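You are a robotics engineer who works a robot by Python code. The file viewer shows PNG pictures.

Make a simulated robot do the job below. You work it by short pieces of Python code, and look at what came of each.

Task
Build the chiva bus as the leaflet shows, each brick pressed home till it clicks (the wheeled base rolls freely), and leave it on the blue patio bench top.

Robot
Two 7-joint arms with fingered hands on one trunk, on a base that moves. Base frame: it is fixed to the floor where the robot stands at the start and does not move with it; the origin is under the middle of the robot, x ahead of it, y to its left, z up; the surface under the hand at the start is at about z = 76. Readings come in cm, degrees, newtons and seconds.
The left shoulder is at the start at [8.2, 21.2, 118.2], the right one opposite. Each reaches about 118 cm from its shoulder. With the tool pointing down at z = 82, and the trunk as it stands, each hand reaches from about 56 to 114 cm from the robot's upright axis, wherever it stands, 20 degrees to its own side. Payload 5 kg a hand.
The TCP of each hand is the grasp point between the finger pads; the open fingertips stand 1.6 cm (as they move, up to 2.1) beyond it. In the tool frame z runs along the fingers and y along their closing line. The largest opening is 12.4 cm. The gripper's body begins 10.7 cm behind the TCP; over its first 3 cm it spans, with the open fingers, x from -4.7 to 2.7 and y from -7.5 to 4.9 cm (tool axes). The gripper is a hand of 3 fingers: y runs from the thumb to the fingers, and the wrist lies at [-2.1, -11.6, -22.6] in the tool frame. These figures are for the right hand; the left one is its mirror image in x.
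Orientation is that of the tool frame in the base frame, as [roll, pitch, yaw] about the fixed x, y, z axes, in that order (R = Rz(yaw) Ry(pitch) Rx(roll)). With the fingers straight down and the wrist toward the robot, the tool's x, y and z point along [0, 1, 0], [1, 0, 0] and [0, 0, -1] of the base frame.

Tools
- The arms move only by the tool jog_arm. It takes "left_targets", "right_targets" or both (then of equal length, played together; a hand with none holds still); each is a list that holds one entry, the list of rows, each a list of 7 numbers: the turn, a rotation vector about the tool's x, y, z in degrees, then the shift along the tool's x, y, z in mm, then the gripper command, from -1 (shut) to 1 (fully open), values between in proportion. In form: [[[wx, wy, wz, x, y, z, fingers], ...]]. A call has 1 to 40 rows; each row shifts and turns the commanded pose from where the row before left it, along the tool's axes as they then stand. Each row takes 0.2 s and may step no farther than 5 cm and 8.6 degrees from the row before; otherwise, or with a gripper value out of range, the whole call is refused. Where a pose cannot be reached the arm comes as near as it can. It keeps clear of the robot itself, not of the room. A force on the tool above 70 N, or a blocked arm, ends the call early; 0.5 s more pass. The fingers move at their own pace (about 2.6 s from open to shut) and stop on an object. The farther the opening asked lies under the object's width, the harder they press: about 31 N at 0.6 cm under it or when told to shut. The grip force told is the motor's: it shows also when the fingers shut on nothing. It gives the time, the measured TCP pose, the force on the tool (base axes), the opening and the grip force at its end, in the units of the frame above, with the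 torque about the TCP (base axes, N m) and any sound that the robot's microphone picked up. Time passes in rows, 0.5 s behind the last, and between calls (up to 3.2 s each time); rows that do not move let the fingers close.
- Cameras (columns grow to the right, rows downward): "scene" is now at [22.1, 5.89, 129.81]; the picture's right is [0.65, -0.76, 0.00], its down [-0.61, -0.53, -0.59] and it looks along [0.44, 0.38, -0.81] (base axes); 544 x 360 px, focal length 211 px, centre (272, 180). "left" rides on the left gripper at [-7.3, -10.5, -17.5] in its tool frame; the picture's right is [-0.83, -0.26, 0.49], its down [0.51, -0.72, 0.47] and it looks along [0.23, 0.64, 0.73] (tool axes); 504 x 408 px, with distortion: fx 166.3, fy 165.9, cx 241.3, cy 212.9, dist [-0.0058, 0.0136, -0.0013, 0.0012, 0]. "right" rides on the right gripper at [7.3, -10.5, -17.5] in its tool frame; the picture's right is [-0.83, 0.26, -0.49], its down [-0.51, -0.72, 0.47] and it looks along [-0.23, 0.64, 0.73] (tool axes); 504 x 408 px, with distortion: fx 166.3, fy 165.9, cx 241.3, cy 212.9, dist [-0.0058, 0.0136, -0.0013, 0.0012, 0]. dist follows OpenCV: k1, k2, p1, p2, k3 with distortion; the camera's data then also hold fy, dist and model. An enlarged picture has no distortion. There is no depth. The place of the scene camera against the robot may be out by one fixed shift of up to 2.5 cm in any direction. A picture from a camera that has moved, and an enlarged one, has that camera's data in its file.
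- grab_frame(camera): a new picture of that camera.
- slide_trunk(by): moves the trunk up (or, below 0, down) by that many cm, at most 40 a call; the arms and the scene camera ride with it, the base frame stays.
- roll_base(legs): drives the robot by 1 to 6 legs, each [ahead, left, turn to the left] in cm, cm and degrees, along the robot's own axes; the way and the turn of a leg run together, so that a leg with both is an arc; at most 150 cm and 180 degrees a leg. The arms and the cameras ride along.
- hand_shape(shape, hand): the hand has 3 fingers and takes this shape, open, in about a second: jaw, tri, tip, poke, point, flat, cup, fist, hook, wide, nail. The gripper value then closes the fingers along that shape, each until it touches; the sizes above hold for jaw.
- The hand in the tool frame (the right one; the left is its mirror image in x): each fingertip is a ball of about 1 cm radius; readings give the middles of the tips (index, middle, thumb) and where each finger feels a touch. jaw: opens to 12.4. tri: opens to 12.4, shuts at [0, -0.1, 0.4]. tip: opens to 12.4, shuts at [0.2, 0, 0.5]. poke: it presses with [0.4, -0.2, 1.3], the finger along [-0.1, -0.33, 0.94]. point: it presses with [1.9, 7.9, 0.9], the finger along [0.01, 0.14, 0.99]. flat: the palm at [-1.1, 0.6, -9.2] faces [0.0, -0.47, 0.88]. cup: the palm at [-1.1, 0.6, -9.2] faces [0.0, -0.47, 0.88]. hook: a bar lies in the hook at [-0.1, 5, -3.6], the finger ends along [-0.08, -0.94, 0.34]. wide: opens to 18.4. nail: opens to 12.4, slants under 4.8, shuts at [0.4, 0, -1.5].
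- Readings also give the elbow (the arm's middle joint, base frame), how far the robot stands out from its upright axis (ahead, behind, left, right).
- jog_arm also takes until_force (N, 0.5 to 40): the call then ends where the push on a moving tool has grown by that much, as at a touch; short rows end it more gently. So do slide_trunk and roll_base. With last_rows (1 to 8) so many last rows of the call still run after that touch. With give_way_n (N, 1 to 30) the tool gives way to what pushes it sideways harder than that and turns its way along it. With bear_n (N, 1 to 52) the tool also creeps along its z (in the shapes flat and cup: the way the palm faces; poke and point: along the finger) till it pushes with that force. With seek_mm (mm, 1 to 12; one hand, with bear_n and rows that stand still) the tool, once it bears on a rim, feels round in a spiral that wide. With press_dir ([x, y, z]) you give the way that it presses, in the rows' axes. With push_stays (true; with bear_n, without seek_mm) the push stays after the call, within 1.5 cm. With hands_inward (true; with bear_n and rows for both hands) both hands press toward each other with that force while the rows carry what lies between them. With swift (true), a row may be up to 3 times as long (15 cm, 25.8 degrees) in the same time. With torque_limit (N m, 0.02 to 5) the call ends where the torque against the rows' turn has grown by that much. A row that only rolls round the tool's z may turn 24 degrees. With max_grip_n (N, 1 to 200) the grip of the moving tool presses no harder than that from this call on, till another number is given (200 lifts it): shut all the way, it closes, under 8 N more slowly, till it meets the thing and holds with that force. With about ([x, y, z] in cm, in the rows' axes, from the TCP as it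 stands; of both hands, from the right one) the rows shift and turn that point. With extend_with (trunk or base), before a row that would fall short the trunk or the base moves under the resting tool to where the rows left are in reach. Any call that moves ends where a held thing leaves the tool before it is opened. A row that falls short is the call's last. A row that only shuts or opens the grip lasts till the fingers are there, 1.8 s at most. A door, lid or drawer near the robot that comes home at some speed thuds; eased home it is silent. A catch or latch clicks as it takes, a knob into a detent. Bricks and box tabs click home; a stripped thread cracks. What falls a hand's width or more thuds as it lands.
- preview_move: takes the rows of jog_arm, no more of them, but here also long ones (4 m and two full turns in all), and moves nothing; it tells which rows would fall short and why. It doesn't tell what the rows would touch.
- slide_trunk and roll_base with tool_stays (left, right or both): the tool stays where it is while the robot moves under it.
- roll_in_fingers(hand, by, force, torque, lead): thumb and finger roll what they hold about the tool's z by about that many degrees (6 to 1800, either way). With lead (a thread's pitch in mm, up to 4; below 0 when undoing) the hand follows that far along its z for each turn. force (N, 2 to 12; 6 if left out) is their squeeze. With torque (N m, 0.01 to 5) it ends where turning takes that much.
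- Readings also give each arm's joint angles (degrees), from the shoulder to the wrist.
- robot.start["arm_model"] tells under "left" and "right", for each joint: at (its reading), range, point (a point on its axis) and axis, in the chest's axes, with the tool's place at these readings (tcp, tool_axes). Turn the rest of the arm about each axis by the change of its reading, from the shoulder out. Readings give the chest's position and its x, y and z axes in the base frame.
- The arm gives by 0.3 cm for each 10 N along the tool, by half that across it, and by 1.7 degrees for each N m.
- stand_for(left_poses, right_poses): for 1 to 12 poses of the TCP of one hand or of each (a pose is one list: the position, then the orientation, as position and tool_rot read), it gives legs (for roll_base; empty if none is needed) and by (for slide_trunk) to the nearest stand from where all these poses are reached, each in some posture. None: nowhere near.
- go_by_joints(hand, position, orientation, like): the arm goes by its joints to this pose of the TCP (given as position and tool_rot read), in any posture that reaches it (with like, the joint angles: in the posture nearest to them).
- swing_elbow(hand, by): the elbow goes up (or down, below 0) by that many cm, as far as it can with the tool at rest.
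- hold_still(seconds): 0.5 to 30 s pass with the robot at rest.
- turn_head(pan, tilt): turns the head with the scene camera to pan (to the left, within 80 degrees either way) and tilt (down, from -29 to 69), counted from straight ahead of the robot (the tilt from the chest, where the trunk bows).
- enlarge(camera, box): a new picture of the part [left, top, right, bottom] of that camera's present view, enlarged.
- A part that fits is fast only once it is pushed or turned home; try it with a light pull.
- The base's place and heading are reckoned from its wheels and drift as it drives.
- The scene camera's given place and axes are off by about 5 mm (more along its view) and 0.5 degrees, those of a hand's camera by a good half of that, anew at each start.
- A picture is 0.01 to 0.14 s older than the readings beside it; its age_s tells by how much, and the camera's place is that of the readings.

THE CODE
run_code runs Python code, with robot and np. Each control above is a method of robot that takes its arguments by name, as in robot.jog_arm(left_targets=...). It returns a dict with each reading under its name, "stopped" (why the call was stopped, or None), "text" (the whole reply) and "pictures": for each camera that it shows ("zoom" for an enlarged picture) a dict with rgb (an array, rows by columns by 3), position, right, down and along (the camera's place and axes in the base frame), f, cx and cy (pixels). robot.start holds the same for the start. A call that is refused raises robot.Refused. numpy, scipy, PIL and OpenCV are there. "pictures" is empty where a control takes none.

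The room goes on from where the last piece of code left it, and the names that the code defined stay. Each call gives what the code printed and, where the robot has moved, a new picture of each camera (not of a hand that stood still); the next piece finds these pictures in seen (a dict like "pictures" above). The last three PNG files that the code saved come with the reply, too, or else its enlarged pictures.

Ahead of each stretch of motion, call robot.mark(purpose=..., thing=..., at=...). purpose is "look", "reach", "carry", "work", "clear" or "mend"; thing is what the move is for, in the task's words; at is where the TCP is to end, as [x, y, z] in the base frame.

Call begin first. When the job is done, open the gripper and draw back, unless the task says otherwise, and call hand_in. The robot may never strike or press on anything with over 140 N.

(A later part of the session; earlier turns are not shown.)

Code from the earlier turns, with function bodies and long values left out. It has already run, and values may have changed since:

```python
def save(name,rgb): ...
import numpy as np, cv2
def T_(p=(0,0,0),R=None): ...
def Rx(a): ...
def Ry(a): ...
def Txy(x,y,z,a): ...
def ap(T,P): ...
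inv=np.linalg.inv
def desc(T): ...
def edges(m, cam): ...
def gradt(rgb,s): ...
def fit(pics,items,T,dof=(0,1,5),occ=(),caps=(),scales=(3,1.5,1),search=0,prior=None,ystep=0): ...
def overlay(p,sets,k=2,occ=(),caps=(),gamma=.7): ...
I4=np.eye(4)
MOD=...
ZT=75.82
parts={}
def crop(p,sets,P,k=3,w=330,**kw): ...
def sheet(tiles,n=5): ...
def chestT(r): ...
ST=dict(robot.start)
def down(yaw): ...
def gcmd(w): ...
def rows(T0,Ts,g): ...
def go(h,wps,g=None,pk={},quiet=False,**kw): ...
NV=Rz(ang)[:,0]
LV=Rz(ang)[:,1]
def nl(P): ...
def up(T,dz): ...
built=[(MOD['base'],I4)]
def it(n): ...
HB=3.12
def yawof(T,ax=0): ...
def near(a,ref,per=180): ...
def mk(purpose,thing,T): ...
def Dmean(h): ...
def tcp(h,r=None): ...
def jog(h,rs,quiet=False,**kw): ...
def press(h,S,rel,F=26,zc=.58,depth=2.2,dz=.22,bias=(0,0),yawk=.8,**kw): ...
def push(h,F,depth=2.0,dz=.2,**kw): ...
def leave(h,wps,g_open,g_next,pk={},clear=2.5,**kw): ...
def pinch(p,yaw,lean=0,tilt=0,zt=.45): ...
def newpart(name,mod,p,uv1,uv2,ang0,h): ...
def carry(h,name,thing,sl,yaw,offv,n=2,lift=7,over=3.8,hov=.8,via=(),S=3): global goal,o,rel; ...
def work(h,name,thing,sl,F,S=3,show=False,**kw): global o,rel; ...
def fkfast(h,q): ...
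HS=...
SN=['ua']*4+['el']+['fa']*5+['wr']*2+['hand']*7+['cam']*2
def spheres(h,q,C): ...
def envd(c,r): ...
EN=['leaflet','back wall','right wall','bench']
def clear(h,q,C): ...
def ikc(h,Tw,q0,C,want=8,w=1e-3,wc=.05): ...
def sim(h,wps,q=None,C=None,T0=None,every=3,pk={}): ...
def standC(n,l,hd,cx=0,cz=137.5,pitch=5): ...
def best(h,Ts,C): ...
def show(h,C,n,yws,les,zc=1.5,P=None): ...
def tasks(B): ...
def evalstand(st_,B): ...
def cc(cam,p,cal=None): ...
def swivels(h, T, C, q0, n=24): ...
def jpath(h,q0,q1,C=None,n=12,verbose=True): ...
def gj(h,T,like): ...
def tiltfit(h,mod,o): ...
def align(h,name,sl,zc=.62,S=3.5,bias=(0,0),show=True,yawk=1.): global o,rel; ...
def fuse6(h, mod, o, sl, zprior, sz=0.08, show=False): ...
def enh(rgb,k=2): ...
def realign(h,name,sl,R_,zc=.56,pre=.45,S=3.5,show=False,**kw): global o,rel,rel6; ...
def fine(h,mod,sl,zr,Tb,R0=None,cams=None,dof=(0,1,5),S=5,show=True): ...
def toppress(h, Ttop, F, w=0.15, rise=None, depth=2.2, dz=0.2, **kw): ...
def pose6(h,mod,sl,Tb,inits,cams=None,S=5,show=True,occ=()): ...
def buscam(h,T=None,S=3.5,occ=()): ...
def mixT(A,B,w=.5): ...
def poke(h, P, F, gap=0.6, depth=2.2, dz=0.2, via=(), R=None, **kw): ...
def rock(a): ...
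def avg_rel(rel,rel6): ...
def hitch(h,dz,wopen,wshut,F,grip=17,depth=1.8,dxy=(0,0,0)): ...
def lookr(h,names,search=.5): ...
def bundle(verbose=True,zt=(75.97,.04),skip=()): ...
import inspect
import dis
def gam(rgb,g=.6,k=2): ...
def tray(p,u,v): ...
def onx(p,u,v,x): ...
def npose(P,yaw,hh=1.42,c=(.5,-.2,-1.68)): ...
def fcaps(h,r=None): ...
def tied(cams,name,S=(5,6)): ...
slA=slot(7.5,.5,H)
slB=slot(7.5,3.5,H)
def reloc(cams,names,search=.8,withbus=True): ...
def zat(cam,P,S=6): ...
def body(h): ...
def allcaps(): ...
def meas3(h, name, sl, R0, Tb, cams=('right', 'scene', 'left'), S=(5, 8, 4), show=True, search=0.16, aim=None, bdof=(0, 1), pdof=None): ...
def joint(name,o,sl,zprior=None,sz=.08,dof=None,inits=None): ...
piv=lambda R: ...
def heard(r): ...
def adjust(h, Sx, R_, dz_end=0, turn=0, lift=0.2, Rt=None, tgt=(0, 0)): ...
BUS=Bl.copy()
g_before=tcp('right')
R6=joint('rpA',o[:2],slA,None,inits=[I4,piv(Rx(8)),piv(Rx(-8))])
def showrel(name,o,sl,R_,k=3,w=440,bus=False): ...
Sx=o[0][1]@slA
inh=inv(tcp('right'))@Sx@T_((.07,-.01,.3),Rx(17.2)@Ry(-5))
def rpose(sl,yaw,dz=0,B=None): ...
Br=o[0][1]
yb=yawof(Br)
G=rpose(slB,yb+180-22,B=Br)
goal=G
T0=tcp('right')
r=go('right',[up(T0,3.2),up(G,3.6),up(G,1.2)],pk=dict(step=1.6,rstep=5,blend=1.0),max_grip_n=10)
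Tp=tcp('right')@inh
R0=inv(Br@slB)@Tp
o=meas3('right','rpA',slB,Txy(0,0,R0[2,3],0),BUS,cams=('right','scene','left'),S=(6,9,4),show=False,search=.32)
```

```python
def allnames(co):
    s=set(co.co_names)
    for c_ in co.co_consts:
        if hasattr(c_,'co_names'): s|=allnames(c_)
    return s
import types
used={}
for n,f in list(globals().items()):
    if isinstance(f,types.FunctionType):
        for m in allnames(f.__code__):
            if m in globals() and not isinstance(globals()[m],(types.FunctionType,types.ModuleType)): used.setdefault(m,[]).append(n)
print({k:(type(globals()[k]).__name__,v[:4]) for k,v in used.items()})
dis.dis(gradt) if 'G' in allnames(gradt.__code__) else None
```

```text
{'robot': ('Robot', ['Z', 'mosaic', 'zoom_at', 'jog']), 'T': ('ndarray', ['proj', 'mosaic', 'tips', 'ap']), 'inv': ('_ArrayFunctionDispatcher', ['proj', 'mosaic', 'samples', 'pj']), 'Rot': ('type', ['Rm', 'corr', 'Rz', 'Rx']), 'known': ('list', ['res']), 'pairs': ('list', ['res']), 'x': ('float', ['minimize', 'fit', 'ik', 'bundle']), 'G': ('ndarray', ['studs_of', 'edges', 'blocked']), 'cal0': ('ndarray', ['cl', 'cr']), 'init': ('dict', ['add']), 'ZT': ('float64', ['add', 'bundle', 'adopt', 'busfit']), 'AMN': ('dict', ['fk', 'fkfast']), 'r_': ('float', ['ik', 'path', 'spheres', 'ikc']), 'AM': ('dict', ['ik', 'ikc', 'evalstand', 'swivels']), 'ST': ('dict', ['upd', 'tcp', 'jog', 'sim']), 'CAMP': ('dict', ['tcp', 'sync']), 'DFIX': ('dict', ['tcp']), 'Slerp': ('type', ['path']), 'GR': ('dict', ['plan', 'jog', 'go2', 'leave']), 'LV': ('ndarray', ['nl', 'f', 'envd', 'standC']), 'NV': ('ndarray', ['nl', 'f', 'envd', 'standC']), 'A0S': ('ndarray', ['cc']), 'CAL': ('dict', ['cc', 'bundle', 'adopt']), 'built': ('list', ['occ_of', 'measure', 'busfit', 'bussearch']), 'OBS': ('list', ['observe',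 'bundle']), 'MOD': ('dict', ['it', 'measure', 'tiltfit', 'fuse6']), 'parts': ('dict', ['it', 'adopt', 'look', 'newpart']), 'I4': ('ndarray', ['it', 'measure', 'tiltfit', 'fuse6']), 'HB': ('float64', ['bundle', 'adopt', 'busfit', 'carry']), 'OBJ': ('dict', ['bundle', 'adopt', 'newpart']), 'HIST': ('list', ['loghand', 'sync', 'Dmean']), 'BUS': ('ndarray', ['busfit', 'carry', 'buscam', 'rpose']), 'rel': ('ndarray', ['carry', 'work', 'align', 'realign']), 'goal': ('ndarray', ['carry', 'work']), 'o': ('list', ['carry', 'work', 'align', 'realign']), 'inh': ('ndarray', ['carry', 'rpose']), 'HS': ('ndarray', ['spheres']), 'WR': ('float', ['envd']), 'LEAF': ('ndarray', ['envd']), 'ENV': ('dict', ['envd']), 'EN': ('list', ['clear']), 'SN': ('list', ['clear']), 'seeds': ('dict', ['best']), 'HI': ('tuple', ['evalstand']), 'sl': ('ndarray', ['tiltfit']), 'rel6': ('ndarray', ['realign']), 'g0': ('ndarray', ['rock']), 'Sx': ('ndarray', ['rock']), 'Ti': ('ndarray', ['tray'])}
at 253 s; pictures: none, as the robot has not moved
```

```python
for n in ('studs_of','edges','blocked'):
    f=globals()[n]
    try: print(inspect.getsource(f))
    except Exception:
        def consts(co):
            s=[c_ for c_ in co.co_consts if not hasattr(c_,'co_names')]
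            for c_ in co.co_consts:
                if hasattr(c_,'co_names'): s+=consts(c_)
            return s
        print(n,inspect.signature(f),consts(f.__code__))
import gc
c_=[d for d in gc.get_objects() if isinstance(d,dict) and 2<len(d)<10 and any(isinstance(v,float) and abs(v-.463)<.01 for v in d.values())]
print(c_[:5])
print([ (i.opname,i.argrepr) for i in dis.get_instructions(edges) if i.opname not in ('LOAD_FAST','PUSH_NULL','RESUME')][:330])
```

```text
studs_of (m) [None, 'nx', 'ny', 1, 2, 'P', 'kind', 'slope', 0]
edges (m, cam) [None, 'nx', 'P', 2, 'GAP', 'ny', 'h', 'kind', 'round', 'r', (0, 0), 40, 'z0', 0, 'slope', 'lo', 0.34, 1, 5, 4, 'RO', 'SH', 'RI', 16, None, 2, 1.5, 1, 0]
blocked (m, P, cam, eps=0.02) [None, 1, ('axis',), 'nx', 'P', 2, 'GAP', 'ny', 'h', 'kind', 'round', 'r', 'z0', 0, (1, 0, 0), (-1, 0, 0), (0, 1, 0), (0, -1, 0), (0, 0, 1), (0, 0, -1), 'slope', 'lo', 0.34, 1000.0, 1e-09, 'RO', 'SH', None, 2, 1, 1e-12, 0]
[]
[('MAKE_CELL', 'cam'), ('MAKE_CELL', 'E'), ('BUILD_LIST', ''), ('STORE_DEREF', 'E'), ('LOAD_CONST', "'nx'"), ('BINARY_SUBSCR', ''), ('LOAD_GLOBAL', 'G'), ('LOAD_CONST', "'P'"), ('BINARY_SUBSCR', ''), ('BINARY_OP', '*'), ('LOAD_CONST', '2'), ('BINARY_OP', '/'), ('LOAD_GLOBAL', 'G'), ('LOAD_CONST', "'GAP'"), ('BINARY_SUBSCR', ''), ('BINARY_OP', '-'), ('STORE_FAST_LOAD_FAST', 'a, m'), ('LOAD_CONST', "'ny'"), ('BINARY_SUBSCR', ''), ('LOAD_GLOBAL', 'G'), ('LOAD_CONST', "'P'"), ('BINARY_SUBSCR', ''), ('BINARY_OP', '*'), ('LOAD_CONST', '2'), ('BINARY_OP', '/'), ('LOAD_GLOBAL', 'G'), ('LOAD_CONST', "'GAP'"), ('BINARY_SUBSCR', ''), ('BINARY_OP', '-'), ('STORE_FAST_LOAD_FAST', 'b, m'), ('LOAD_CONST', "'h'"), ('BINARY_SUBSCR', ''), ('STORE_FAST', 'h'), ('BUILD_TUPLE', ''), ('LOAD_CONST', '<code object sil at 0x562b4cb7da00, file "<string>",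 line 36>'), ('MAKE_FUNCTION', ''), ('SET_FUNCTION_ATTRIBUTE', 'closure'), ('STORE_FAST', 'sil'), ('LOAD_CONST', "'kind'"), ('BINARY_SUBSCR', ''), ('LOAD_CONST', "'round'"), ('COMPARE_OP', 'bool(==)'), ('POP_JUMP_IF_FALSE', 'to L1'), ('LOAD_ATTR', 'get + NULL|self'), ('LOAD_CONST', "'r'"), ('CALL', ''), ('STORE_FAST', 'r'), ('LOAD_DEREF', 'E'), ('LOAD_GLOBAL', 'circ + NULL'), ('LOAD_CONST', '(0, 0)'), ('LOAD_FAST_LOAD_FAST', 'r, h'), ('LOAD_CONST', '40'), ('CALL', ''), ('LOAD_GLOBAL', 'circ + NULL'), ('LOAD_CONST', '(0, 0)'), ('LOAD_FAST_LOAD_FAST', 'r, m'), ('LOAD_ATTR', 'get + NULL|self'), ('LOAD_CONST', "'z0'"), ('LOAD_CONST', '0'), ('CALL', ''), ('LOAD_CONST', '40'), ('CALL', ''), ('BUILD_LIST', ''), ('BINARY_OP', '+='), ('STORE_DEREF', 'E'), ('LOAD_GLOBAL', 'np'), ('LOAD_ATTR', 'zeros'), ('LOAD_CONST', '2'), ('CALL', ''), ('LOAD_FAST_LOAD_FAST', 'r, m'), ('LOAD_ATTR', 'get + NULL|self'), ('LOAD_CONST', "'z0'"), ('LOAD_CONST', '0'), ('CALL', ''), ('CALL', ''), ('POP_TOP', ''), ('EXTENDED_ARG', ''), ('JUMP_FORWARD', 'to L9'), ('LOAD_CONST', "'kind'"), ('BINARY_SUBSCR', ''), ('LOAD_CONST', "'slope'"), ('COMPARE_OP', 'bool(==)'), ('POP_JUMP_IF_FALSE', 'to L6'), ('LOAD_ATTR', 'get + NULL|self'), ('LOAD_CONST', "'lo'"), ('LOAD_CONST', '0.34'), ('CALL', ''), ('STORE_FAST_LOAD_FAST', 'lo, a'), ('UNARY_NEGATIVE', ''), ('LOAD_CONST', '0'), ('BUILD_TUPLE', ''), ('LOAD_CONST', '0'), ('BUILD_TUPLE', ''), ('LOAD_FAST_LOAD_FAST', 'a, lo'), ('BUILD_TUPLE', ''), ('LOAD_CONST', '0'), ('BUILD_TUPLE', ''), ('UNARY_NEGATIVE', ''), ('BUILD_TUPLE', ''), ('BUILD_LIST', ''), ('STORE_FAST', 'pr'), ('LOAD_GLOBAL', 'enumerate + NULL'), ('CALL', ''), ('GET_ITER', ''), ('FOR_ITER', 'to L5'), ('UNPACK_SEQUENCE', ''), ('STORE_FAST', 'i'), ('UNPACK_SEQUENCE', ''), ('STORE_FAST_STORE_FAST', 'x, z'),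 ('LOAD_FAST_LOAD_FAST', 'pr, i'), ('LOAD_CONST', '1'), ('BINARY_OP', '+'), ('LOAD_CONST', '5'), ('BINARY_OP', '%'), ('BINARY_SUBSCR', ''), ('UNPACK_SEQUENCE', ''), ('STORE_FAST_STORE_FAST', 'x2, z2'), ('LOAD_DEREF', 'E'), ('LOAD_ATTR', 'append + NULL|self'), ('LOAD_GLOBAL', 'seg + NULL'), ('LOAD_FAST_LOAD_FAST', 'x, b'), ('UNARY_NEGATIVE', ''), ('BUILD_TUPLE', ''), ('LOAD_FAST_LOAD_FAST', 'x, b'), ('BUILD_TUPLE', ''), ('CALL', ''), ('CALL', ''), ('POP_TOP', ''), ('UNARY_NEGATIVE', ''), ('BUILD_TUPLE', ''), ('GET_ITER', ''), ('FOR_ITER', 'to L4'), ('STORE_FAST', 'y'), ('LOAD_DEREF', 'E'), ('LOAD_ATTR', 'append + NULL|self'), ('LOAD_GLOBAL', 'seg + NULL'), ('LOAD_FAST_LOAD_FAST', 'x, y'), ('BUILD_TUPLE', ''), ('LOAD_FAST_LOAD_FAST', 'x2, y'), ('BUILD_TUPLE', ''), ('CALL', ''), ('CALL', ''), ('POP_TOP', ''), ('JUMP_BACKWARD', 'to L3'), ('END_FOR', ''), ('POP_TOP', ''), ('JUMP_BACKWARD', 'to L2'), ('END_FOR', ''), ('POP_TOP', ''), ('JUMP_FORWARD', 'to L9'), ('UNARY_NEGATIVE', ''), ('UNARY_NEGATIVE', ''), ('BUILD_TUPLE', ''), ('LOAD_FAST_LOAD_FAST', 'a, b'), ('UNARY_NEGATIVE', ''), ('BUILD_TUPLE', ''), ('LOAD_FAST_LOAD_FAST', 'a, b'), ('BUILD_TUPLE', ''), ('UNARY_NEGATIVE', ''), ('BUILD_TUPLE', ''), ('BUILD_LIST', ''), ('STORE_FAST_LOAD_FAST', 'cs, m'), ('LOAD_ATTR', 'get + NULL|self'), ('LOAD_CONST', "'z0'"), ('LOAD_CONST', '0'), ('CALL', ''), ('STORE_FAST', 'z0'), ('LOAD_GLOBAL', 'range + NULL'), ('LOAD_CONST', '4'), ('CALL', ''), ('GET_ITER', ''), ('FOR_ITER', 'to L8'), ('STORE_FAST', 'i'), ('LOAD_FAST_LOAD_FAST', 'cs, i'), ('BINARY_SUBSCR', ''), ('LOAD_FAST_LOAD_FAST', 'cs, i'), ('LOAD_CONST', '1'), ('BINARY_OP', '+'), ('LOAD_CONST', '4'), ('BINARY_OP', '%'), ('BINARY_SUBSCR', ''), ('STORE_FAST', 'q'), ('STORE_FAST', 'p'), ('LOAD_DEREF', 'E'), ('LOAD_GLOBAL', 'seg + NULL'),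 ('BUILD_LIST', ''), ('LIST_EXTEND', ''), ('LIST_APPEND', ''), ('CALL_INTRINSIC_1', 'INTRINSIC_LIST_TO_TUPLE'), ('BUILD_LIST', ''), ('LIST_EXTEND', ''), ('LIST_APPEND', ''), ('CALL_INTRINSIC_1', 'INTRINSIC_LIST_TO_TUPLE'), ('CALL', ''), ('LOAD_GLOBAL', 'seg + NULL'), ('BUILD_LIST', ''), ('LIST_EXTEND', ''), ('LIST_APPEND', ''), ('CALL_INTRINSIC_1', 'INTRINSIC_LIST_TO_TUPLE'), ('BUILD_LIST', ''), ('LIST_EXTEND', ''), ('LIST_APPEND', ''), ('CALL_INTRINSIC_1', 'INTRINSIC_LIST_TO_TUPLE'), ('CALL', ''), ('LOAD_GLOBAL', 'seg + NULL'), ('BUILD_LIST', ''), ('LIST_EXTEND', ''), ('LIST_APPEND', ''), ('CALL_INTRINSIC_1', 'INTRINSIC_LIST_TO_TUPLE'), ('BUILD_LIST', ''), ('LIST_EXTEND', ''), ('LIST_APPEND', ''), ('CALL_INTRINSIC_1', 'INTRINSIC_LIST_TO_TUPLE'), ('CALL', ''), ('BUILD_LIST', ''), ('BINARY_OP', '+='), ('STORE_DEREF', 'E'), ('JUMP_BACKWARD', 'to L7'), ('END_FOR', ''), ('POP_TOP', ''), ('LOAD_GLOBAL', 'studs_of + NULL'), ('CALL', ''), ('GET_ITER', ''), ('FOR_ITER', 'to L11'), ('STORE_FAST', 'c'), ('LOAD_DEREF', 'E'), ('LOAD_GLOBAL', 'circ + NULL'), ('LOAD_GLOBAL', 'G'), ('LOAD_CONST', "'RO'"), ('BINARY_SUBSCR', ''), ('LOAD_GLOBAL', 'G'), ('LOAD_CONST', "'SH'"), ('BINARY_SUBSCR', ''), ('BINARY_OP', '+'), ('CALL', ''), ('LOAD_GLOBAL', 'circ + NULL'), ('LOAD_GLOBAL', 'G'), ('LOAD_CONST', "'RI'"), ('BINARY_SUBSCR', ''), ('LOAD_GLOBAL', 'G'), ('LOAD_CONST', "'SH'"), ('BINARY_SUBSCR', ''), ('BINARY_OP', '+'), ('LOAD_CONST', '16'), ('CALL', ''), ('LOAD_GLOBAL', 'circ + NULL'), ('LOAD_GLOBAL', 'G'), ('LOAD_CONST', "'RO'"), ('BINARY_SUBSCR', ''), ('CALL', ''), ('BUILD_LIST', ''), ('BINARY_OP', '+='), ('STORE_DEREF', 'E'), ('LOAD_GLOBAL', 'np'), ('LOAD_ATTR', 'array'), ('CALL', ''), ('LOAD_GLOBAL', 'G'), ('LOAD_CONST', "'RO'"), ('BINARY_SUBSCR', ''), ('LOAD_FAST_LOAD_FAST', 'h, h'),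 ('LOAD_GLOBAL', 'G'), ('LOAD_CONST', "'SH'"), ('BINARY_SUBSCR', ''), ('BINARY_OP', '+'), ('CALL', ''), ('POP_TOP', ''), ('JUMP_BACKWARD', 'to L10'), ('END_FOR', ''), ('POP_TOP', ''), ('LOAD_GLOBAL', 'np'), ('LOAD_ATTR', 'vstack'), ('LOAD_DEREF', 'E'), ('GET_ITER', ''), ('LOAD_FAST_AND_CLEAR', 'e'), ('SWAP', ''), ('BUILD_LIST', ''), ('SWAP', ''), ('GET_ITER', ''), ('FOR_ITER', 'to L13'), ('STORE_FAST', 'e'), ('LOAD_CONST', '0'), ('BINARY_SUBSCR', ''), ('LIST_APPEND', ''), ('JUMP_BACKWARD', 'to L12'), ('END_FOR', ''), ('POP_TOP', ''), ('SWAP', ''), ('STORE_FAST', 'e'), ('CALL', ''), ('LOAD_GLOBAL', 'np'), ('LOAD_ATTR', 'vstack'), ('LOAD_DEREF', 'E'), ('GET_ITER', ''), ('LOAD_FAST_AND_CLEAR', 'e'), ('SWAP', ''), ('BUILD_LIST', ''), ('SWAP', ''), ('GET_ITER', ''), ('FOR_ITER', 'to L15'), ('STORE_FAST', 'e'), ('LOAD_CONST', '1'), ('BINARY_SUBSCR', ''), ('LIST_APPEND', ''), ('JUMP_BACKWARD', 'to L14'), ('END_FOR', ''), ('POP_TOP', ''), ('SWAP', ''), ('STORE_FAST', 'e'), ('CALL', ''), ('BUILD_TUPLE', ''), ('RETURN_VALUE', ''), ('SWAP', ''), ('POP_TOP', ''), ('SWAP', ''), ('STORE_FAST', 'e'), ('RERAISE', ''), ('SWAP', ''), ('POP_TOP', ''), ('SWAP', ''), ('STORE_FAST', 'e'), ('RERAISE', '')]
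at 253 s; pictures: none, as the robot has not moved
```

```python
G=dict(P=1.6,GAP=.02,RO=.463,SH=.44,RI=.3)
cp=allcaps(); z=zat('right',ap(BUS,[3.5,0,2.5]),5); cpp=[k for k in cp if np.linalg.norm(np.array(k[0])-z['position'])>3]
Tb,s=fit([z],built,BUS,caps=cpp,search=.32,dof=(0,1,5)); Tb,s=fit([z],built,Tb,caps=cpp,dof=(0,1,2,5),scales=(1.5,1)); print(desc(Tb),s)
for key,vals in (('RI',(.26,.28,.29,.3,.31,.32,.34)),('GAP',(0,.01,.02,.03,.04)),('RO',(.45,.463,.475,.49)),('SH',(.4,.42,.44,.46))):
    sc=[]
    v0=G[key]
    for v in vals:
        G[key]=v; sc.append(fit([z],built,Tb,caps=cpp,dof=(0,1),scales=(1,))[1])
    G[key]=vals[int(np.argmax(sc))] if key in('RI','GAP') else v0; print(key,dict(zip(vals,np.round(sc,3))))
print(G); save('b.png',overlay(z,[(built,Tb)],caps=cpp))
```

```text
p=[41.945 66.271 79.156] rpy=[0.00 0.00 -90.85] 0.675073448212022
RI {0.26: np.float64(0.669), 0.28: np.float64(0.674), 0.29: np.float64(0.675), 0.3: np.float64(0.675), 0.31: np.float64(0.674), 0.32: np.float64(0.672), 0.34: np.float64(0.66)}
GAP {0: np.float64(0.662), 0.01: np.float64(0.671), 0.02: np.float64(0.675), 0.03: np.float64(0.677), 0.04: np.float64(0.673)}
RO {0.45: np.float64(0.676), 0.463: np.float64(0.677), 0.475: np.float64(0.67), 0.49: np.float64(0.655)}
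SH {0.4: np.float64(0.674), 0.42: np.float64(0.677), 0.44: np.float64(0.677), 0.46: np.float64(0.672)}
{'P': 1.6, 'GAP': 0.03, 'RO': 0.463, 'SH': 0.44, 'RI': 0.29}
at 253 s; pictures: b.png
```

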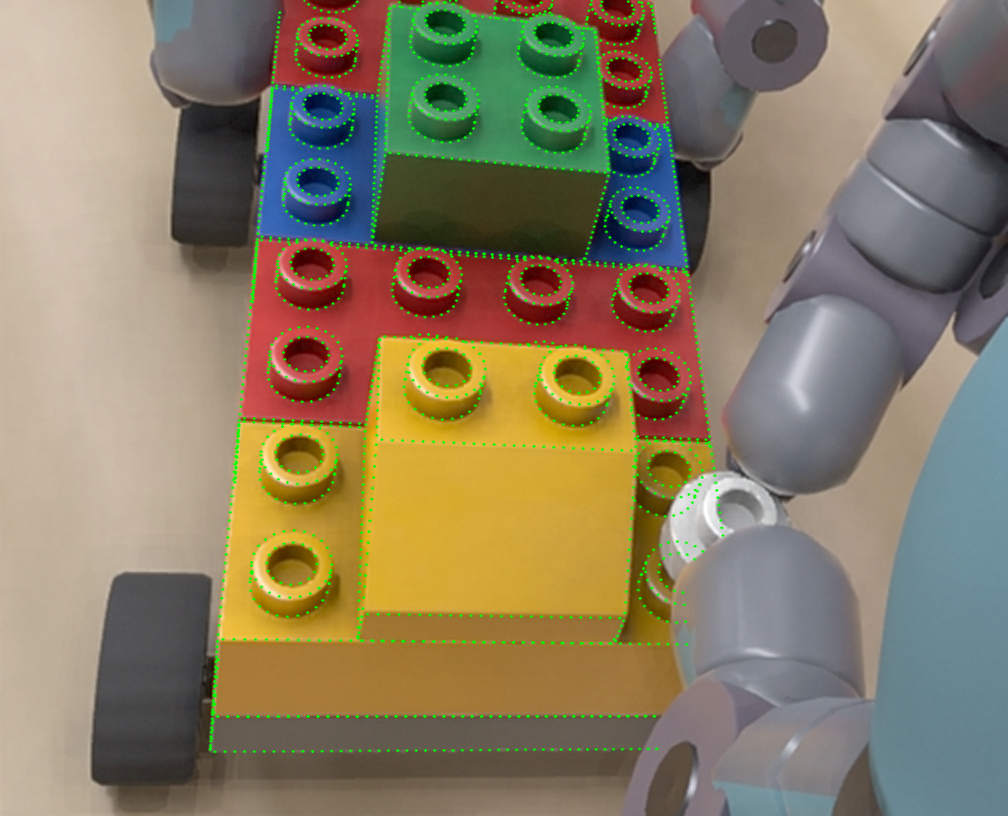

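```python
G.update(GAP=.025,RI=.295); MOD['rp']['r']=.765; MOD['rb']['r']=.765
BUS=Txy(*Tb[:2,3],ZT+HB,yawof(Tb))
o=meas3('right','rpA',slB,Txy(.15,.25,1.15,0)@piv(Rx(-12)),BUS,cams=('right','scene','left'),S=(6,9,4),show=False,search=.32)
R6=joint('rpA',o[:2],slB,None,inits=[I4,piv(Rx(8)),piv(Rx(-8))])
R6=joint('rpA',o,slB,None,inits=[I4,piv(Rx(8)),piv(Rx(-8))])
showrel('rpA',o,slB,R6,bus=False)
ih=inv(tcp('right'))@o[0][1]@slB@R6; print(desc(ih),np.round(np.degrees(ih[:3,2]),1))
```

```text
right rel [0.2  0.08 1.16] yaw 0.0 sc 0.53 0.45 bus d [-0.   -0.02] dxy/dz [ 0.65 -0.32]
scene rel [0.13 0.11 1.16] yaw 0.0 sc 0.7 0.63 bus d [0.17 0.03] dxy/dz [ 0.37 -0.35]
left rel [-0.07  0.05  1.16] yaw 0.0 sc 0.56 0.62 bus d [0.15 0.28] dxy/dz [-0.66 -0.75]
  joint p=[-0.121 0.394 0.781] rpy=[-1.30 5.95 -0.00] 0.74
  joint p=[-0.038 0.344 0.893] rpy=[-2.08 4.03 -0.00] 0.753
  joint p=[-0.104 0.385 0.801] rpy=[-1.57 5.70 -0.01] 0.75
  joint p=[0.067 0.378 0.981] rpy=[1.40 1.11 -0.00] 0.732
  joint p=[0.005 0.329 0.984] rpy=[-1.20 4.48 -0.00] 0.742
  joint p=[0.008 0.333 0.982] rpy=[-1.03 4.23 -0.00] 0.742
p=[0.671 -0.556 0.003] rpy=[-167.75 8.11 -110.32] [ 14.1   3.2 -55.4]
at 253 s; pictures: a.png
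```

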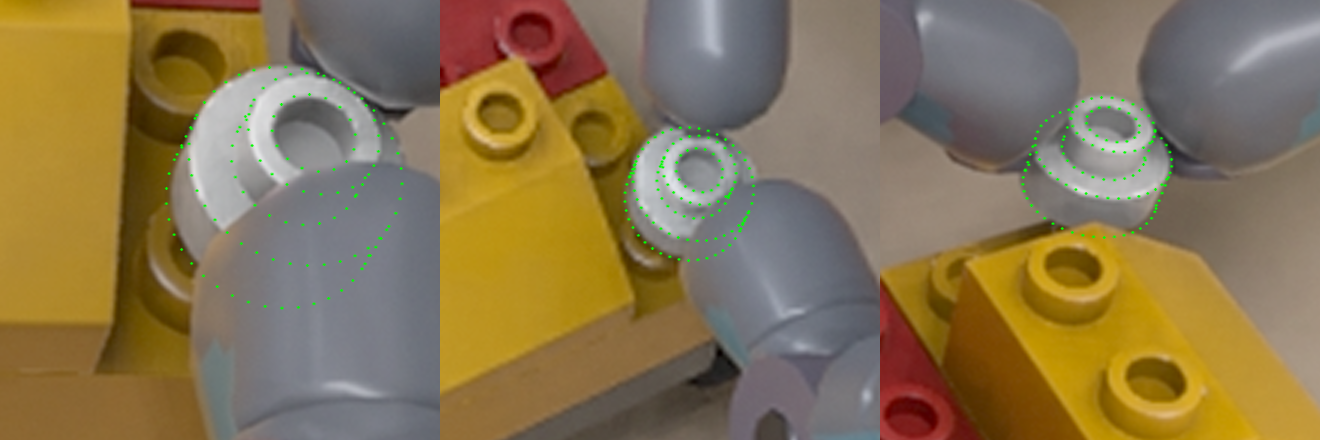

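```python
def aim(h,name,sl,R_,zc=.6,tgt=(0,0),cams=None,S=None,lift=0,**kw):
    global o,R6
    Sx=o[0][1]@sl; g0=tcp(h); k=R_[:3,:3]
    r=jog(h,adjust(h,Sx,R_,dz_end=zc-R_[2,3],lift=lift,Rt=np.eye(3),tgt=tgt),**kw)
    Rp=inv(Sx)@tcp(h)@inv(g0)@Sx@R_; print('  by arm',desc(Rp))
    return Rp
Rp=aim('right','rpA',slB,R6,zc=.62,tgt=(0,.02))
o=meas3('right','rpA',slB,Rp,BUS,cams=('right','scene','left'),S=(6,9,4),show=False)
R6=joint('rpA',o,slB,None,inits=[I4,piv(Rx(5)),piv(Ry(-5))])
showrel('rpA',o,slB,R6,bus=False)
```

```text
t=254.0 stopped=None
 right p=[45.06, 60.92, 81.65] rot=[176.5, -14.2, 158.1] F=[0.0, 0.0, 0.3] M=[-0.02, 0.0, 0.04] w=0.51 gf=4.4 tips=[[0.61, 1.08, -1.43], [-1.27, -0.25, -6.94], [0.4, -1.72, -1.57]] q=[28.5, 12.0, -48.3, 110.3, 26.2, -68.3, 13.2] elbow=[35.31, 5.08, 90.0]
  # left_touch: [[-0.07, 3.03, 0.46], -, [-0.04, -3.27, 0.37]]
  # right_touch: [[0.55, 0.51, -0.46], -, [0.56, -1.14, -0.63]]
  # right joints allow a turn about the tool's z of: [110.0, -210.0]
  by arm p=[-0.070 0.016 0.671] rpy=[0.01 0.18 -0.31]
right rel [-0.04 -0.01  0.67] yaw -0.3 sc 0.81 0.45 bus d [ 0.01 -0.  ] dxy/dz [ 0.55 -0.34]
scene rel [-0.04 -0.04  0.67] yaw -0.3 sc 0.83 0.63 bus d [0.16 0.02] dxy/dz [ 0.37 -0.35]
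left rel [-0.11 -0.03  0.67] yaw -0.3 sc 0.73 0.62 bus d [0.13 0.26] dxy/dz [-0.64 -0.73]
  joint p=[-0.045 0.002 0.627] rpy=[0.22 -1.60 0.00] 0.784
  joint p=[-0.022 0.027 0.634] rpy=[2.26 -3.10 0.00] 0.79
  joint p=[-0.034 0.020 0.640] rpy=[1.77 -2.43 0.00] 0.791
at 254 s; pictures: scene, right, a.png
```

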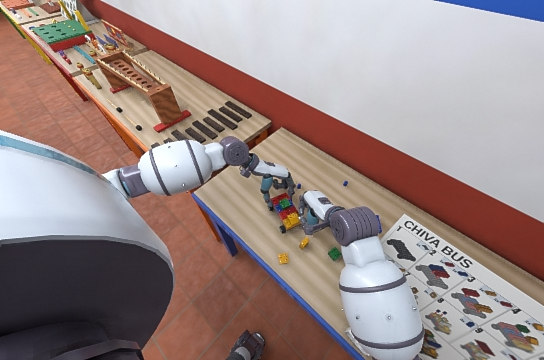

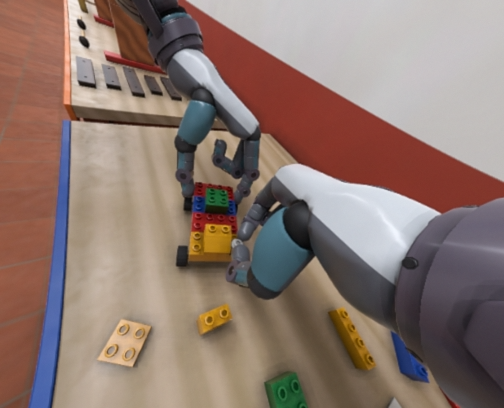

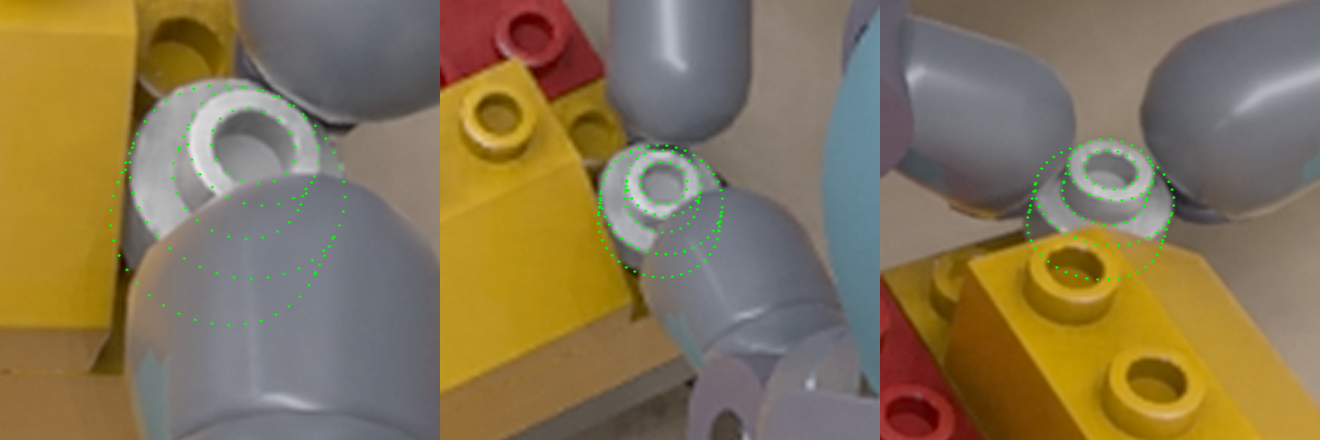

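```python
mk('work','white round plate',up(tcp('right'),-.63))
g0=tcp('right'); Sx=o[0][1]@slB; off=T_(Sx[:3,:3]@np.array([.03,0,0]))
r=jog('right',rows(g0,[up(off@g0,-.1*k) for k in range(1,4)]+[up(off@g0,-.3-.14*k) for k in range(1,12)],-1),until_force=15,max_grip_n=12); print(heard(r),ST['left_force'])
Rp=inv(Sx)@tcp('right')@inv(g0)@Sx@R6; print('  by arm',desc(Rp))
o=meas3('right','rpA',slB,Rp,BUS,cams=('right','scene','left'),S=(6,9,4),show=False)
R6=joint('rpA',o,slB,None,inits=[I4,piv(Rx(8)),piv(Rx(-8))])
showrel('rpA',o,slB,R6,bus=False)
```

```text
t=257.0 stopped=stopped in row 13 (right hand): the force on the tool changed by as much as was asked; the commanded pose now lies on the row's line, as far along as the tool got
 right p=[45.14, 60.9, 80.89] rot=[176.5, -14.2, 158.1] F=[1.1, -0.8, 1.9] M=[0.04, 0.1, 0.02] w=0.6 gf=12.5 tips=[[0.58, 1.17, -1.5], [-1.3, -0.31, -6.96], [0.31, -1.75, -1.62]] q=[28.2, 12.1, -48.4, 109.7, 26.2, -67.4, 12.9] elbow=[35.72, 4.9, 89.9]
  # left_touch: [[0.04, 2.97, 0.44], -, [-0.17, -3.37, 0.42]]
  # right_touch: [[0.69, 0.41, -0.64], -, [0.62, -1.09, -0.71]]
  # right joints allow a turn about the tool's z of: [110.0, -210.0]
  # heard: click
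  # stopped in row 13 (right hand): the force on the tool changed by as much as was asked; the commanded pose now lies on the row's line, as far along as the tool got
['heard: click'] [-0.9, 0.6, 0.7]
  by arm p=[0.010 0.099 -0.143] rpy=[1.83 -2.44 -0.02]
right rel [-0.06  0.07 -0.14] yaw -0.0 sc 0.82 0.43 bus d [ 0.05 -0.01] dxy/dz [ 0.56 -0.35]
scene rel [-0.01  0.1  -0.14] yaw -0.0 sc 0.82 0.61 bus d [ 0.12 -0.01] dxy/dz [ 0.37 -0.35]
left rel [ 0.12  0.19 -0.14] yaw -0.0 sc 0.69 0.62 bus d [0.17 0.18] dxy/dz [-0.62 -0.7 ]
  joint p=[-0.003 0.009 -0.013] rpy=[0.06 -1.23 -0.00] 0.728
  joint p=[0.017 0.028 -0.011] rpy=[0.92 -1.96 -0.00] 0.717
  joint p=[-0.002 0.025 -0.015] rpy=[0.54 -0.81 0.00] 0.726
at 257 s; pictures: scene, right, a.png
```

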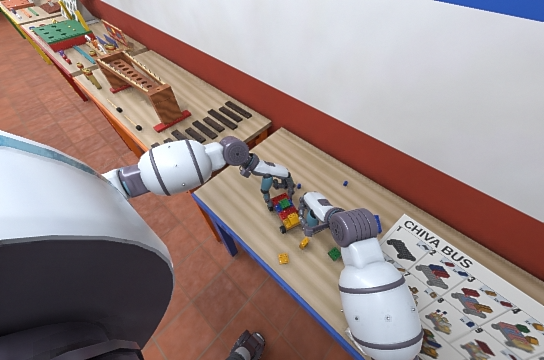

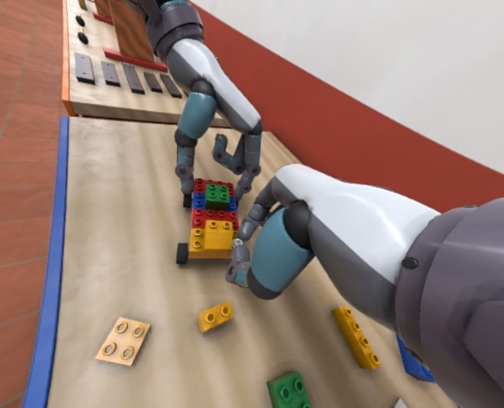

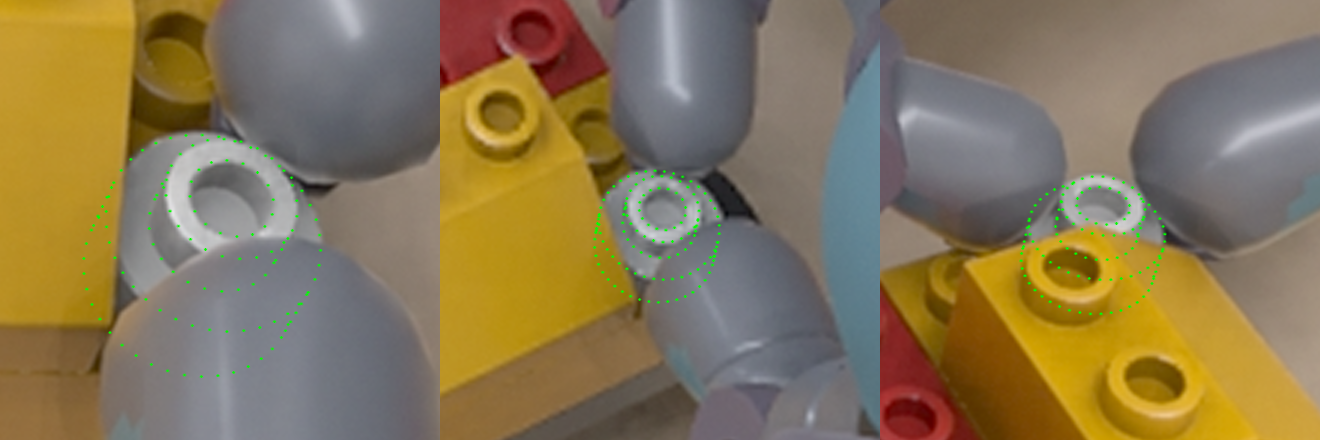

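```python
built.append((MOD['rp'],slB))
M=inv(o[0][1]@slB)@tcp('right'); print('tips',np.round(ap(M,np.array(ST['right_fingertips'])+[0,-.2,0]),2).tolist(),'plate in hand',np.round(inv(M)[:3,3],2))
C2=chestT(ST); PB=parts['rpB'][1][:3,3]; print(PB,nl(PB))
def npose(P,yaw,lean=0,hh=.5,c=(.5,-.3,-.62)):
    # c: tool point midway between the nail edges; it goes hh over P
    return T_(np.array(P)+[0,0,hh],down(yaw)@Ry(lean))@T_(-np.array(c))
for y in (50,65,80,95,110):
    print(y,best('right',[(y,npose(PB,y,-14))],C2)[:1])
```

```text
tips [[-1.18, 1.0, 1.41], [1.64, 3.29, 6.14], [1.64, 0.18, 1.29]] plate in hand [ 0.73 -0.58 -0.1 ]
[83.97636281  3.05879453 75.97126453] [ 79.6 -27. ]
50 [(np.float64(-1.0), 'leaflet/cam', 50, [98, 69, -131, 96, 17, -15, 58], [41.3, -43.9], 131)]
65 [(np.float64(2.0), 'leaflet/cam', 65, [29, 66, -40, 92, 73, -31, -35], [29.9, -43.4], 115)]
80 [(np.float64(2.3), 'bench/hand', 80, [30, 64, -37, 87, 92, -38, -65], [30.7, -42.8], 114)]
95 [(np.float64(2.3), 'bench/hand', 95, [32, 62, -36, 82, 101, -50, -86], [32.2, -41.7], 113)]
110 [(np.float64(2.3), 'bench/hand', 110, [42, 62, -48, 76, 110, -57, -104], [35.5, -41.5], 115)]
at 257 s; pictures: none, as the robot has not moved
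```

```python
sp=spheres('right',np.array(ST['right_joint angles']),C2); print(type(sp),[np.shape(a) for a in sp] if isinstance(sp,tuple) else np.shape(sp)); print(HS)
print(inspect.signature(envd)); 
print([ (i.opname,i.argrepr) for i in dis.get_instructions(clear) if i.opname.startswith(('LOAD','BINARY','STORE'))])
```

```text
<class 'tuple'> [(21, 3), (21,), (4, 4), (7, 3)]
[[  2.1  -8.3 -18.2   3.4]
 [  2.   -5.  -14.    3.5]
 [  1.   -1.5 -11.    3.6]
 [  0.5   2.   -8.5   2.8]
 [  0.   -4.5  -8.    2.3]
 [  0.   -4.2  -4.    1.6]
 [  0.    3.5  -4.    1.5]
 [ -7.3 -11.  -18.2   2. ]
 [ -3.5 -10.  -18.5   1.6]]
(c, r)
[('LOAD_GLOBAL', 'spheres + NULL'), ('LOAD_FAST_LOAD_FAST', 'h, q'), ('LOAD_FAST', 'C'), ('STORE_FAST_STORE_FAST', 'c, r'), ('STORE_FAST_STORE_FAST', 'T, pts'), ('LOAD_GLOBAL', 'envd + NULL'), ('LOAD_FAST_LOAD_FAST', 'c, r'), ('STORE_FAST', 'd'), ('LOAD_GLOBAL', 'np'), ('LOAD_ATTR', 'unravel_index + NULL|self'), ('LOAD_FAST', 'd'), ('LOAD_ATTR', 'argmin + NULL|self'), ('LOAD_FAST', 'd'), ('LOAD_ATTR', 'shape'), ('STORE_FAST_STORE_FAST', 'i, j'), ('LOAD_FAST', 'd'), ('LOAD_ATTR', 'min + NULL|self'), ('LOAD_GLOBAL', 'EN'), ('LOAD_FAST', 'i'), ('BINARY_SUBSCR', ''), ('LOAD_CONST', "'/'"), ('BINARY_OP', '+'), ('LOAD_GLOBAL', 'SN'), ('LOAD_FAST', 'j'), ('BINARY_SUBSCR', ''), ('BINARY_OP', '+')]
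at 257 s; pictures: none, as the robot has not moved
```

```python
def clear(h,q,C):
    c,r,T,pts=spheres(h,q,C); d=envd(c,r).copy()
    d[3,12:19]+=6
    i,j=np.unravel_index(d.argmin(),d.shape); return round(float(d.min()),1),EN[i]+'/'+SN[j]
for y in (75,90,105):
    print(y,best('right',[(y,npose(PB,y,-14))],C2)[:2])
def NL(n,l,z,yaw,lean=0,tilt=0): return T_(NV*n+LV*l+[0,0,z],down(yaw)@Ry(lean)@Rx(tilt))
print(NV,LV)
T0=tcp('right'); Hb=up(npose(PB,90,-14),5)
for wps in ([up(T0,6),NL(56,36,92,70,8),NL(48,10,96,65,0),NL(52,-25,96,70,-6),NL(70,-31,90,85,-12),Hb],
            [up(T0,6),NL(62,34,108,75,8),NL(66,10,112,75,0),NL(72,-22,110,80,-6),NL(78,-29,96,90,-12),Hb]):
    qe=sim('right',wps,every=3); print()
```

```text
75 [(4.6, 'leaflet/cam', 75, [24, 61, -28, 89, 83, -40, -57], [29.0, -41.7], 111), (4.6, 'leaflet/cam', 75, [18, 52, -12, 89, 74, -51, -60], [27.1, -37.7], 105)]
90 [(8.0, 'leaflet/fa', 90, [20, 45, -5, 84, 78, -66, -81], [28.9, -34.2], 102), (7.9, 'right wall/el', 90, [30, 61, -33, 84, 97, -47, -80], [31.2, -41.6], 112)]
105 [(7.9, 'right wall/el', 105, [39, 62, -43, 78, 107, -55, -98], [34.3, -41.6], 114), (7.9, 'leaflet/fa', 105, [26, 48, -12, 78, 86, -72, -96], [31.8, -35.6], 104)]
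[0.93483043 0.35509445 0.        ] [-0.35509445  0.93483043  0.        ]
0 [45.2 60.9 82.8] e=0.00 [ 29.  12. -48. 112.  27. -70.  14.] elbow [36.  5. 90.] clear 5.2 leaflet/wr
3 [41.  55.4 90.7] e=0.00 [ 30.  14. -50. 126.  24. -85.  18.] elbow [37.  4. 91.] clear 8.1 bench/el
6 [40.2 44.4 93.4] e=0.00 [ 26.  25. -46. 141.  24. -90.  19.] elbow [37. -5. 92.] clear 11.5 bench/el
9 [40.9 32.6 95.1] e=4.97 [ 105.   48. -128.  144.   25.  -49.   75.] elbow [ 64. -12. 133.] clear 8.7 leaflet/hand
12 [43.9 21.3 96. ] e=6.91 [ 112.   75. -137.  144.   37.  -34.   44.] elbow [ 51. -30. 135.] clear 3.5 right wall/el
15 [49.4 10.7 96. ] e=2.90 [ 132.  107. -147.  144.   64.  -42.   -4.] elbow [ 29. -40. 127.] clear 2.1 right wall/el
18 [54.9  0.1 96. ] e=0.00 [ 124.  119. -131.  139.   79.  -47.  -29.] elbow [ 19. -40. 125.] clear 5.0 right wall/el
21 [63.5 -4.7 94.1] e=0.00 [ 127.  112. -132.  125.   92.  -46.  -48.] elbow [ 24. -40. 126.] clear 3.1 right wall/el
24 [74.8 -4.1 90.4] e=0.00 [ 120.   93. -134.  107.  114.  -34.  -71.] elbow [ 38. -38. 133.] clear 0.8 right wall/el
27 [82.3  1.3 83.5] e=0.00 [ 104.   76. -128.   94.  136.  -25.  -92.] elbow [ 50. -30. 133.] clear 3.3 right wall/el
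29 [84.6  3.4 81. ] e=0.00 [  99.   71. -124.   89.  141.  -25.  -97.] elbow [ 53. -28. 131.] clear 4.8 right wall/el
worst (0.8, 'right wall/el', 14)

0 [45.2 60.9 82.8] e=0.00 [ 29.  12. -48. 112.  27. -70.  14.] elbow [36.  5. 90.] clear 5.2 leaflet/wr
3 [45.4 58.4 94.4] e=0.00 [ 36.  12. -46. 122.  31. -85.  17.] elbow [41.  7. 92.] clear 7.3 bench/el
6 [ 45.8  54.5 105.7] e=0.00 [  46.   11.  -42.  129.   41. -100.   20.] elbow [47. 10. 96.] clear 9.4 leaflet/el
9 [ 50.6  45.6 109.6] e=0.00 [  50.   23.  -36.  135.   52. -101.   19.] elbow [ 53.   2. 101.] clear 9.5 leaflet/el
12 [ 56.6  35.4 111.5] e=0.00 [ 47.  35. -24. 137.  62. -99.  11.] elbow [ 52.  -8. 103.] clear 11.6 leaflet/hand
15 [ 62.8  25.2 111.5] e=0.00 [ 39.  46. -10. 134.  72. -94.  -3.] elbow [ 49. -18. 106.] clear 11.1 leaflet/hand
18 [ 69.   15.  110.7] e=0.00 [ 29.  52.   4. 127.  79. -91. -20.] elbow [ 44. -24. 108.] clear 10.4 leaflet/hand
21 [ 75.2   5.3 109.3] e=0.00 [ 23.  54.  13. 116.  83. -91. -37.] elbow [ 42. -27. 109.] clear 9.1 leaflet/hand
24 [81.   1.8 99.9] e=0.00 [ 21.  51.  11. 104.  81. -86. -59.] elbow [ 40. -26. 106.] clear 5.9 leaflet/hand
27 [83.9  1.9 88.8] e=0.00 [ 20.  47.   6.  94.  77. -79. -72.] elbow [ 39. -23. 103.] clear 6.4 leaflet/hand
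30 [84.6  3.4 81. ] e=0.00 [ 20.  42.   3.  89.  74. -74. -78.] elbow [ 39. -21. 100.] clear 7.9 leaflet/wr
worst (5.2, 'leaflet/wr', 0)
at 257 s; pictures: none, as the robot has not moved
```

```python
Hb=up(npose(PB,92,-14),3.5)
mk('reach','white round plate',npose(PB,92,-14))
wps=[up(T0,6),NL(62,34,108,75,8),NL(66,10,112,75,0),NL(72,-23,110.5,82,-6),NL(78,-30,96,92,-12),up(Hb,2.5),Hb]
r=leave('right',wps,gcmd(2.5),gcmd(2.5),pk=dict(step=4.5,blend=3))
print(clear('right',ST['right_joint angles'],chestT(ST)))
lookr('right',['rpB','winB','white'],search=.8)
z=zat('left',(BUS@slB)[:3,3],5); save('b.png',overlay(z,[(built,BUS)]))
```

```text
t=264.4 stopped=None
 right p=[84.57, 3.42, 79.35] rot=[-180.0, 13.7, -177.8] F=[0.1, -0.2, -0.1] M=[0.02, -0.04, 0.02] w=2.71 gf=0.0 tips=[[0.44, 2.25, -1.47], [-1.31, -0.45, -5.67], [0.25, -2.35, -1.6]] q=[20.8, 44.7, -2.0, 86.2, 77.2, -70.9, -80.6] elbow=[39.49, -21.92, 101.62]
  # left_touch: [[0.06, 3.05, 0.5], -, [0.01, -3.27, 0.35]]
  # right joints allow a turn about the tool's z of: [320.0, -130.0]
(8.0, 'leaflet/wr')
rpB p=[83.596 3.504 75.971] rpy=[0.00 0.00 150.40] 0.75 [-0.38  0.44  0.  ]
winB p=[81.295 11.159 75.704] rpy=[0.00 0.00 178.92] 0.74 [-0.18  0.44 -0.27]
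white p=[78.897 18.558 75.846] rpy=[0.00 0.00 179.39] 0.67 [-0.26  0.25 -0.12]
at 264 s; pictures: scene, right, a.png, b.png
```

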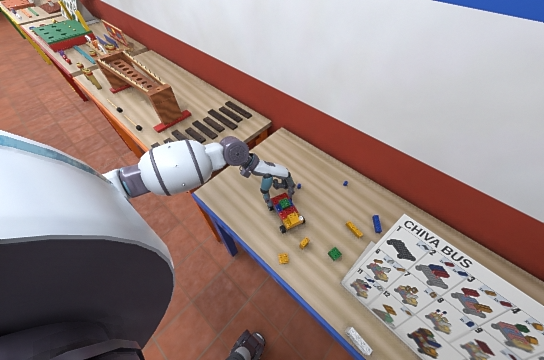

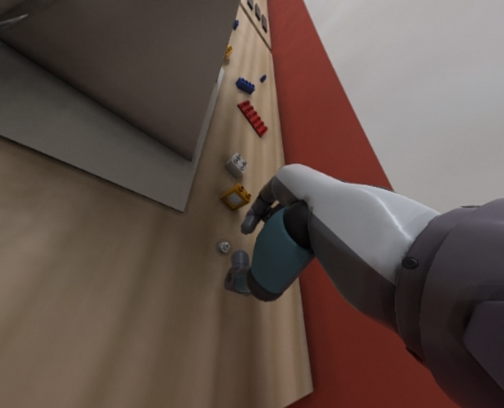

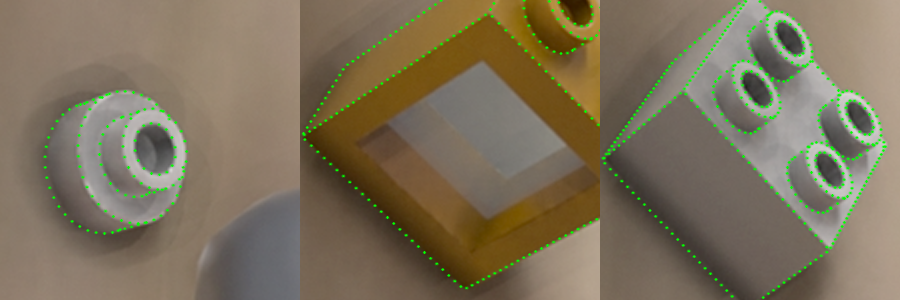

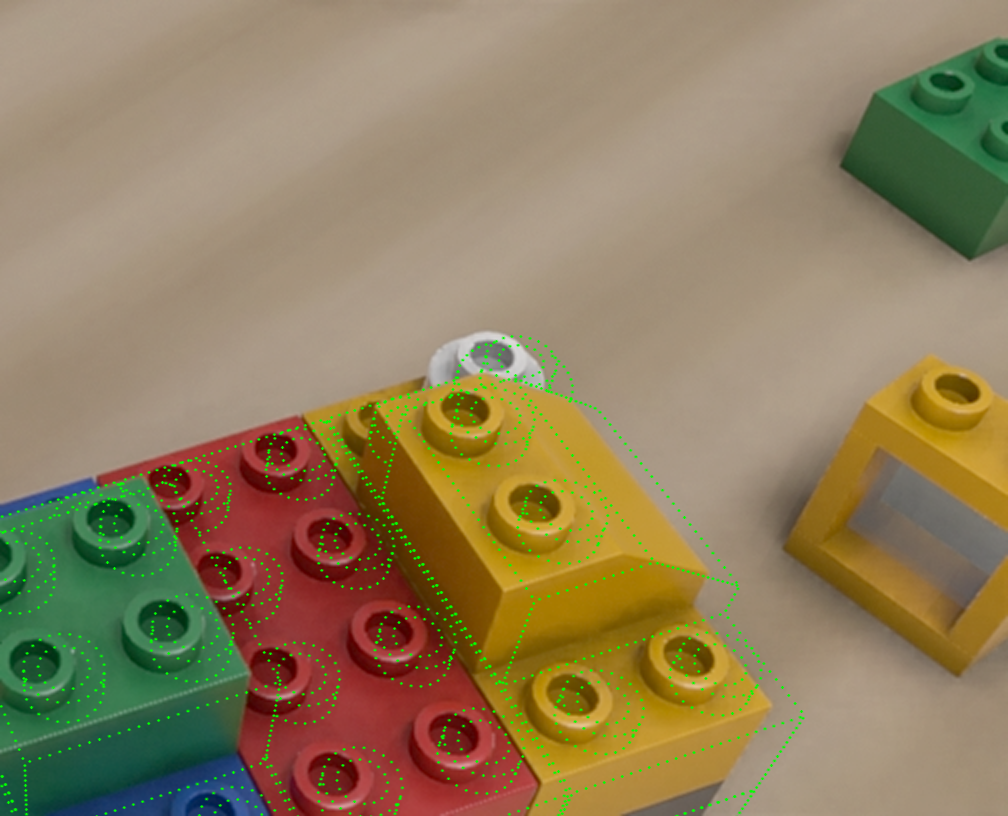

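```python
PB=parts['rpB'][1][:3,3]; z=zat('right',PB+[0,0,.5],7); T1,s=fit([z],it('rpB'),Txy(83.6,3.5,ZT,0),dof=(0,1),search=.2,caps=fcaps('right')); print(desc(T1),s); PB=T1[:3,3].copy()
def npose(P,yaw,lean=0,tilt=0,hh=.4,c=(.45,-.35,-.42)):
    return T_(np.array(P)+[0,0,hh],down(yaw)@Ry(lean)@Rx(tilt))@T_(-np.array(c))
Tg=npose(PB+[.08,.06,0],92,-14,-6,hh=.75)
r=go('right',[up(Tg,1),Tg],pk=dict(step=1,blend=.8),until_force=3)
Tt=tcp('right'); z=zat('right',PB+[0,0,.8],7); 
for dz in (0,-.2):
    T1,s=fit([z],it('rpB'),Txy(*PB[:2],ZT+dz,0),dof=(0,1),search=.3,caps=fcaps('right')); print(dz,desc(T1),round(s,2),'axis at nail level, tool frame',np.round(ap(inv(Tt),T1[:3,3]+[0,0,.75]),2))
save('b.png',gam(z['rgb']))
z=zat('right',parts['white'][1][:3,3]+[0,0,1],6); T1,s=fit([z],it('white'),Txy(78.9,18.56,ZT,179.4),dof=(0,1,2,5),search=.3); print(desc(T1),s)
z=zat('right',parts['winB'][1][:3,3]+[0,0,2],4); T1,s=fit([z],it('winB'),Txy(81.3,11.16,ZT,179.),dof=(0,1,2,5),search=.3,caps=allcaps()); print(desc(T1),s); save('c.png',overlay(z,[(it('winB'),T1)]))
```

```text
p=[83.586 3.498 75.971] rpy=[0.00 0.00 0.00] 0.7343141508977437
t=266.0 stopped=None
 right p=[84.45, 3.87, 76.68] rot=[174.1, 14.5, -178.3] F=[0.5, -0.4, -0.2] M=[0.0, 0.01, 0.01] w=2.71 gf=0.0 tips=[[0.44, 2.25, -1.47], [-1.31, -0.45, -5.67], [0.25, -2.35, -1.6]] q=[20.0, 42.1, 0.0, 81.5, 82.5, -69.7, -88.5] elbow=[38.82, -20.23, 100.36]
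  # left_touch: [[0.04, 2.99, 0.5], -, [0.0, -3.36, 0.31]]
  # right joints allow a turn about the tool's z of: [330.0, -120.0]
0 p=[83.655 3.639 75.971] rpy=[0.00 0.00 0.00] 0.7 axis at nail level, tool frame [ 0.6  -0.32 -0.14]
-0.2 p=[83.794 3.814 75.771] rpy=[0.00 0.00 0.00] 0.68 axis at nail level, tool frame [ 0.51 -0.17  0.11]
p=[78.910 18.611 75.986] rpy=[0.00 0.00 179.27] 0.6257152830026116
Traceback (most recent call last):
  File "code139", line 12, in <module>
    z=zat('right',parts['winB'][1][:3,3]+[0,0,2],4); T1,s=fit([z],it('winB'),Txy(81.3,11.16,ZT,179.),dof=(0,1,2,5),search=.3,caps=allcaps()); print(desc(T1),s); save('c.png',overlay(z,[(it('winB'),T1)]))
                                                          ~~~^^^^^^^^^^^^^^^^^^^^^^^^^^^^^^^^^^^^^^^^^^^^^^^^^^^^^^^^^^^^^^^^^^^^^^^^^^^^^^^
ZeroDivisionError: division by zero
at 266 s; pictures: scene, right, b.png
```

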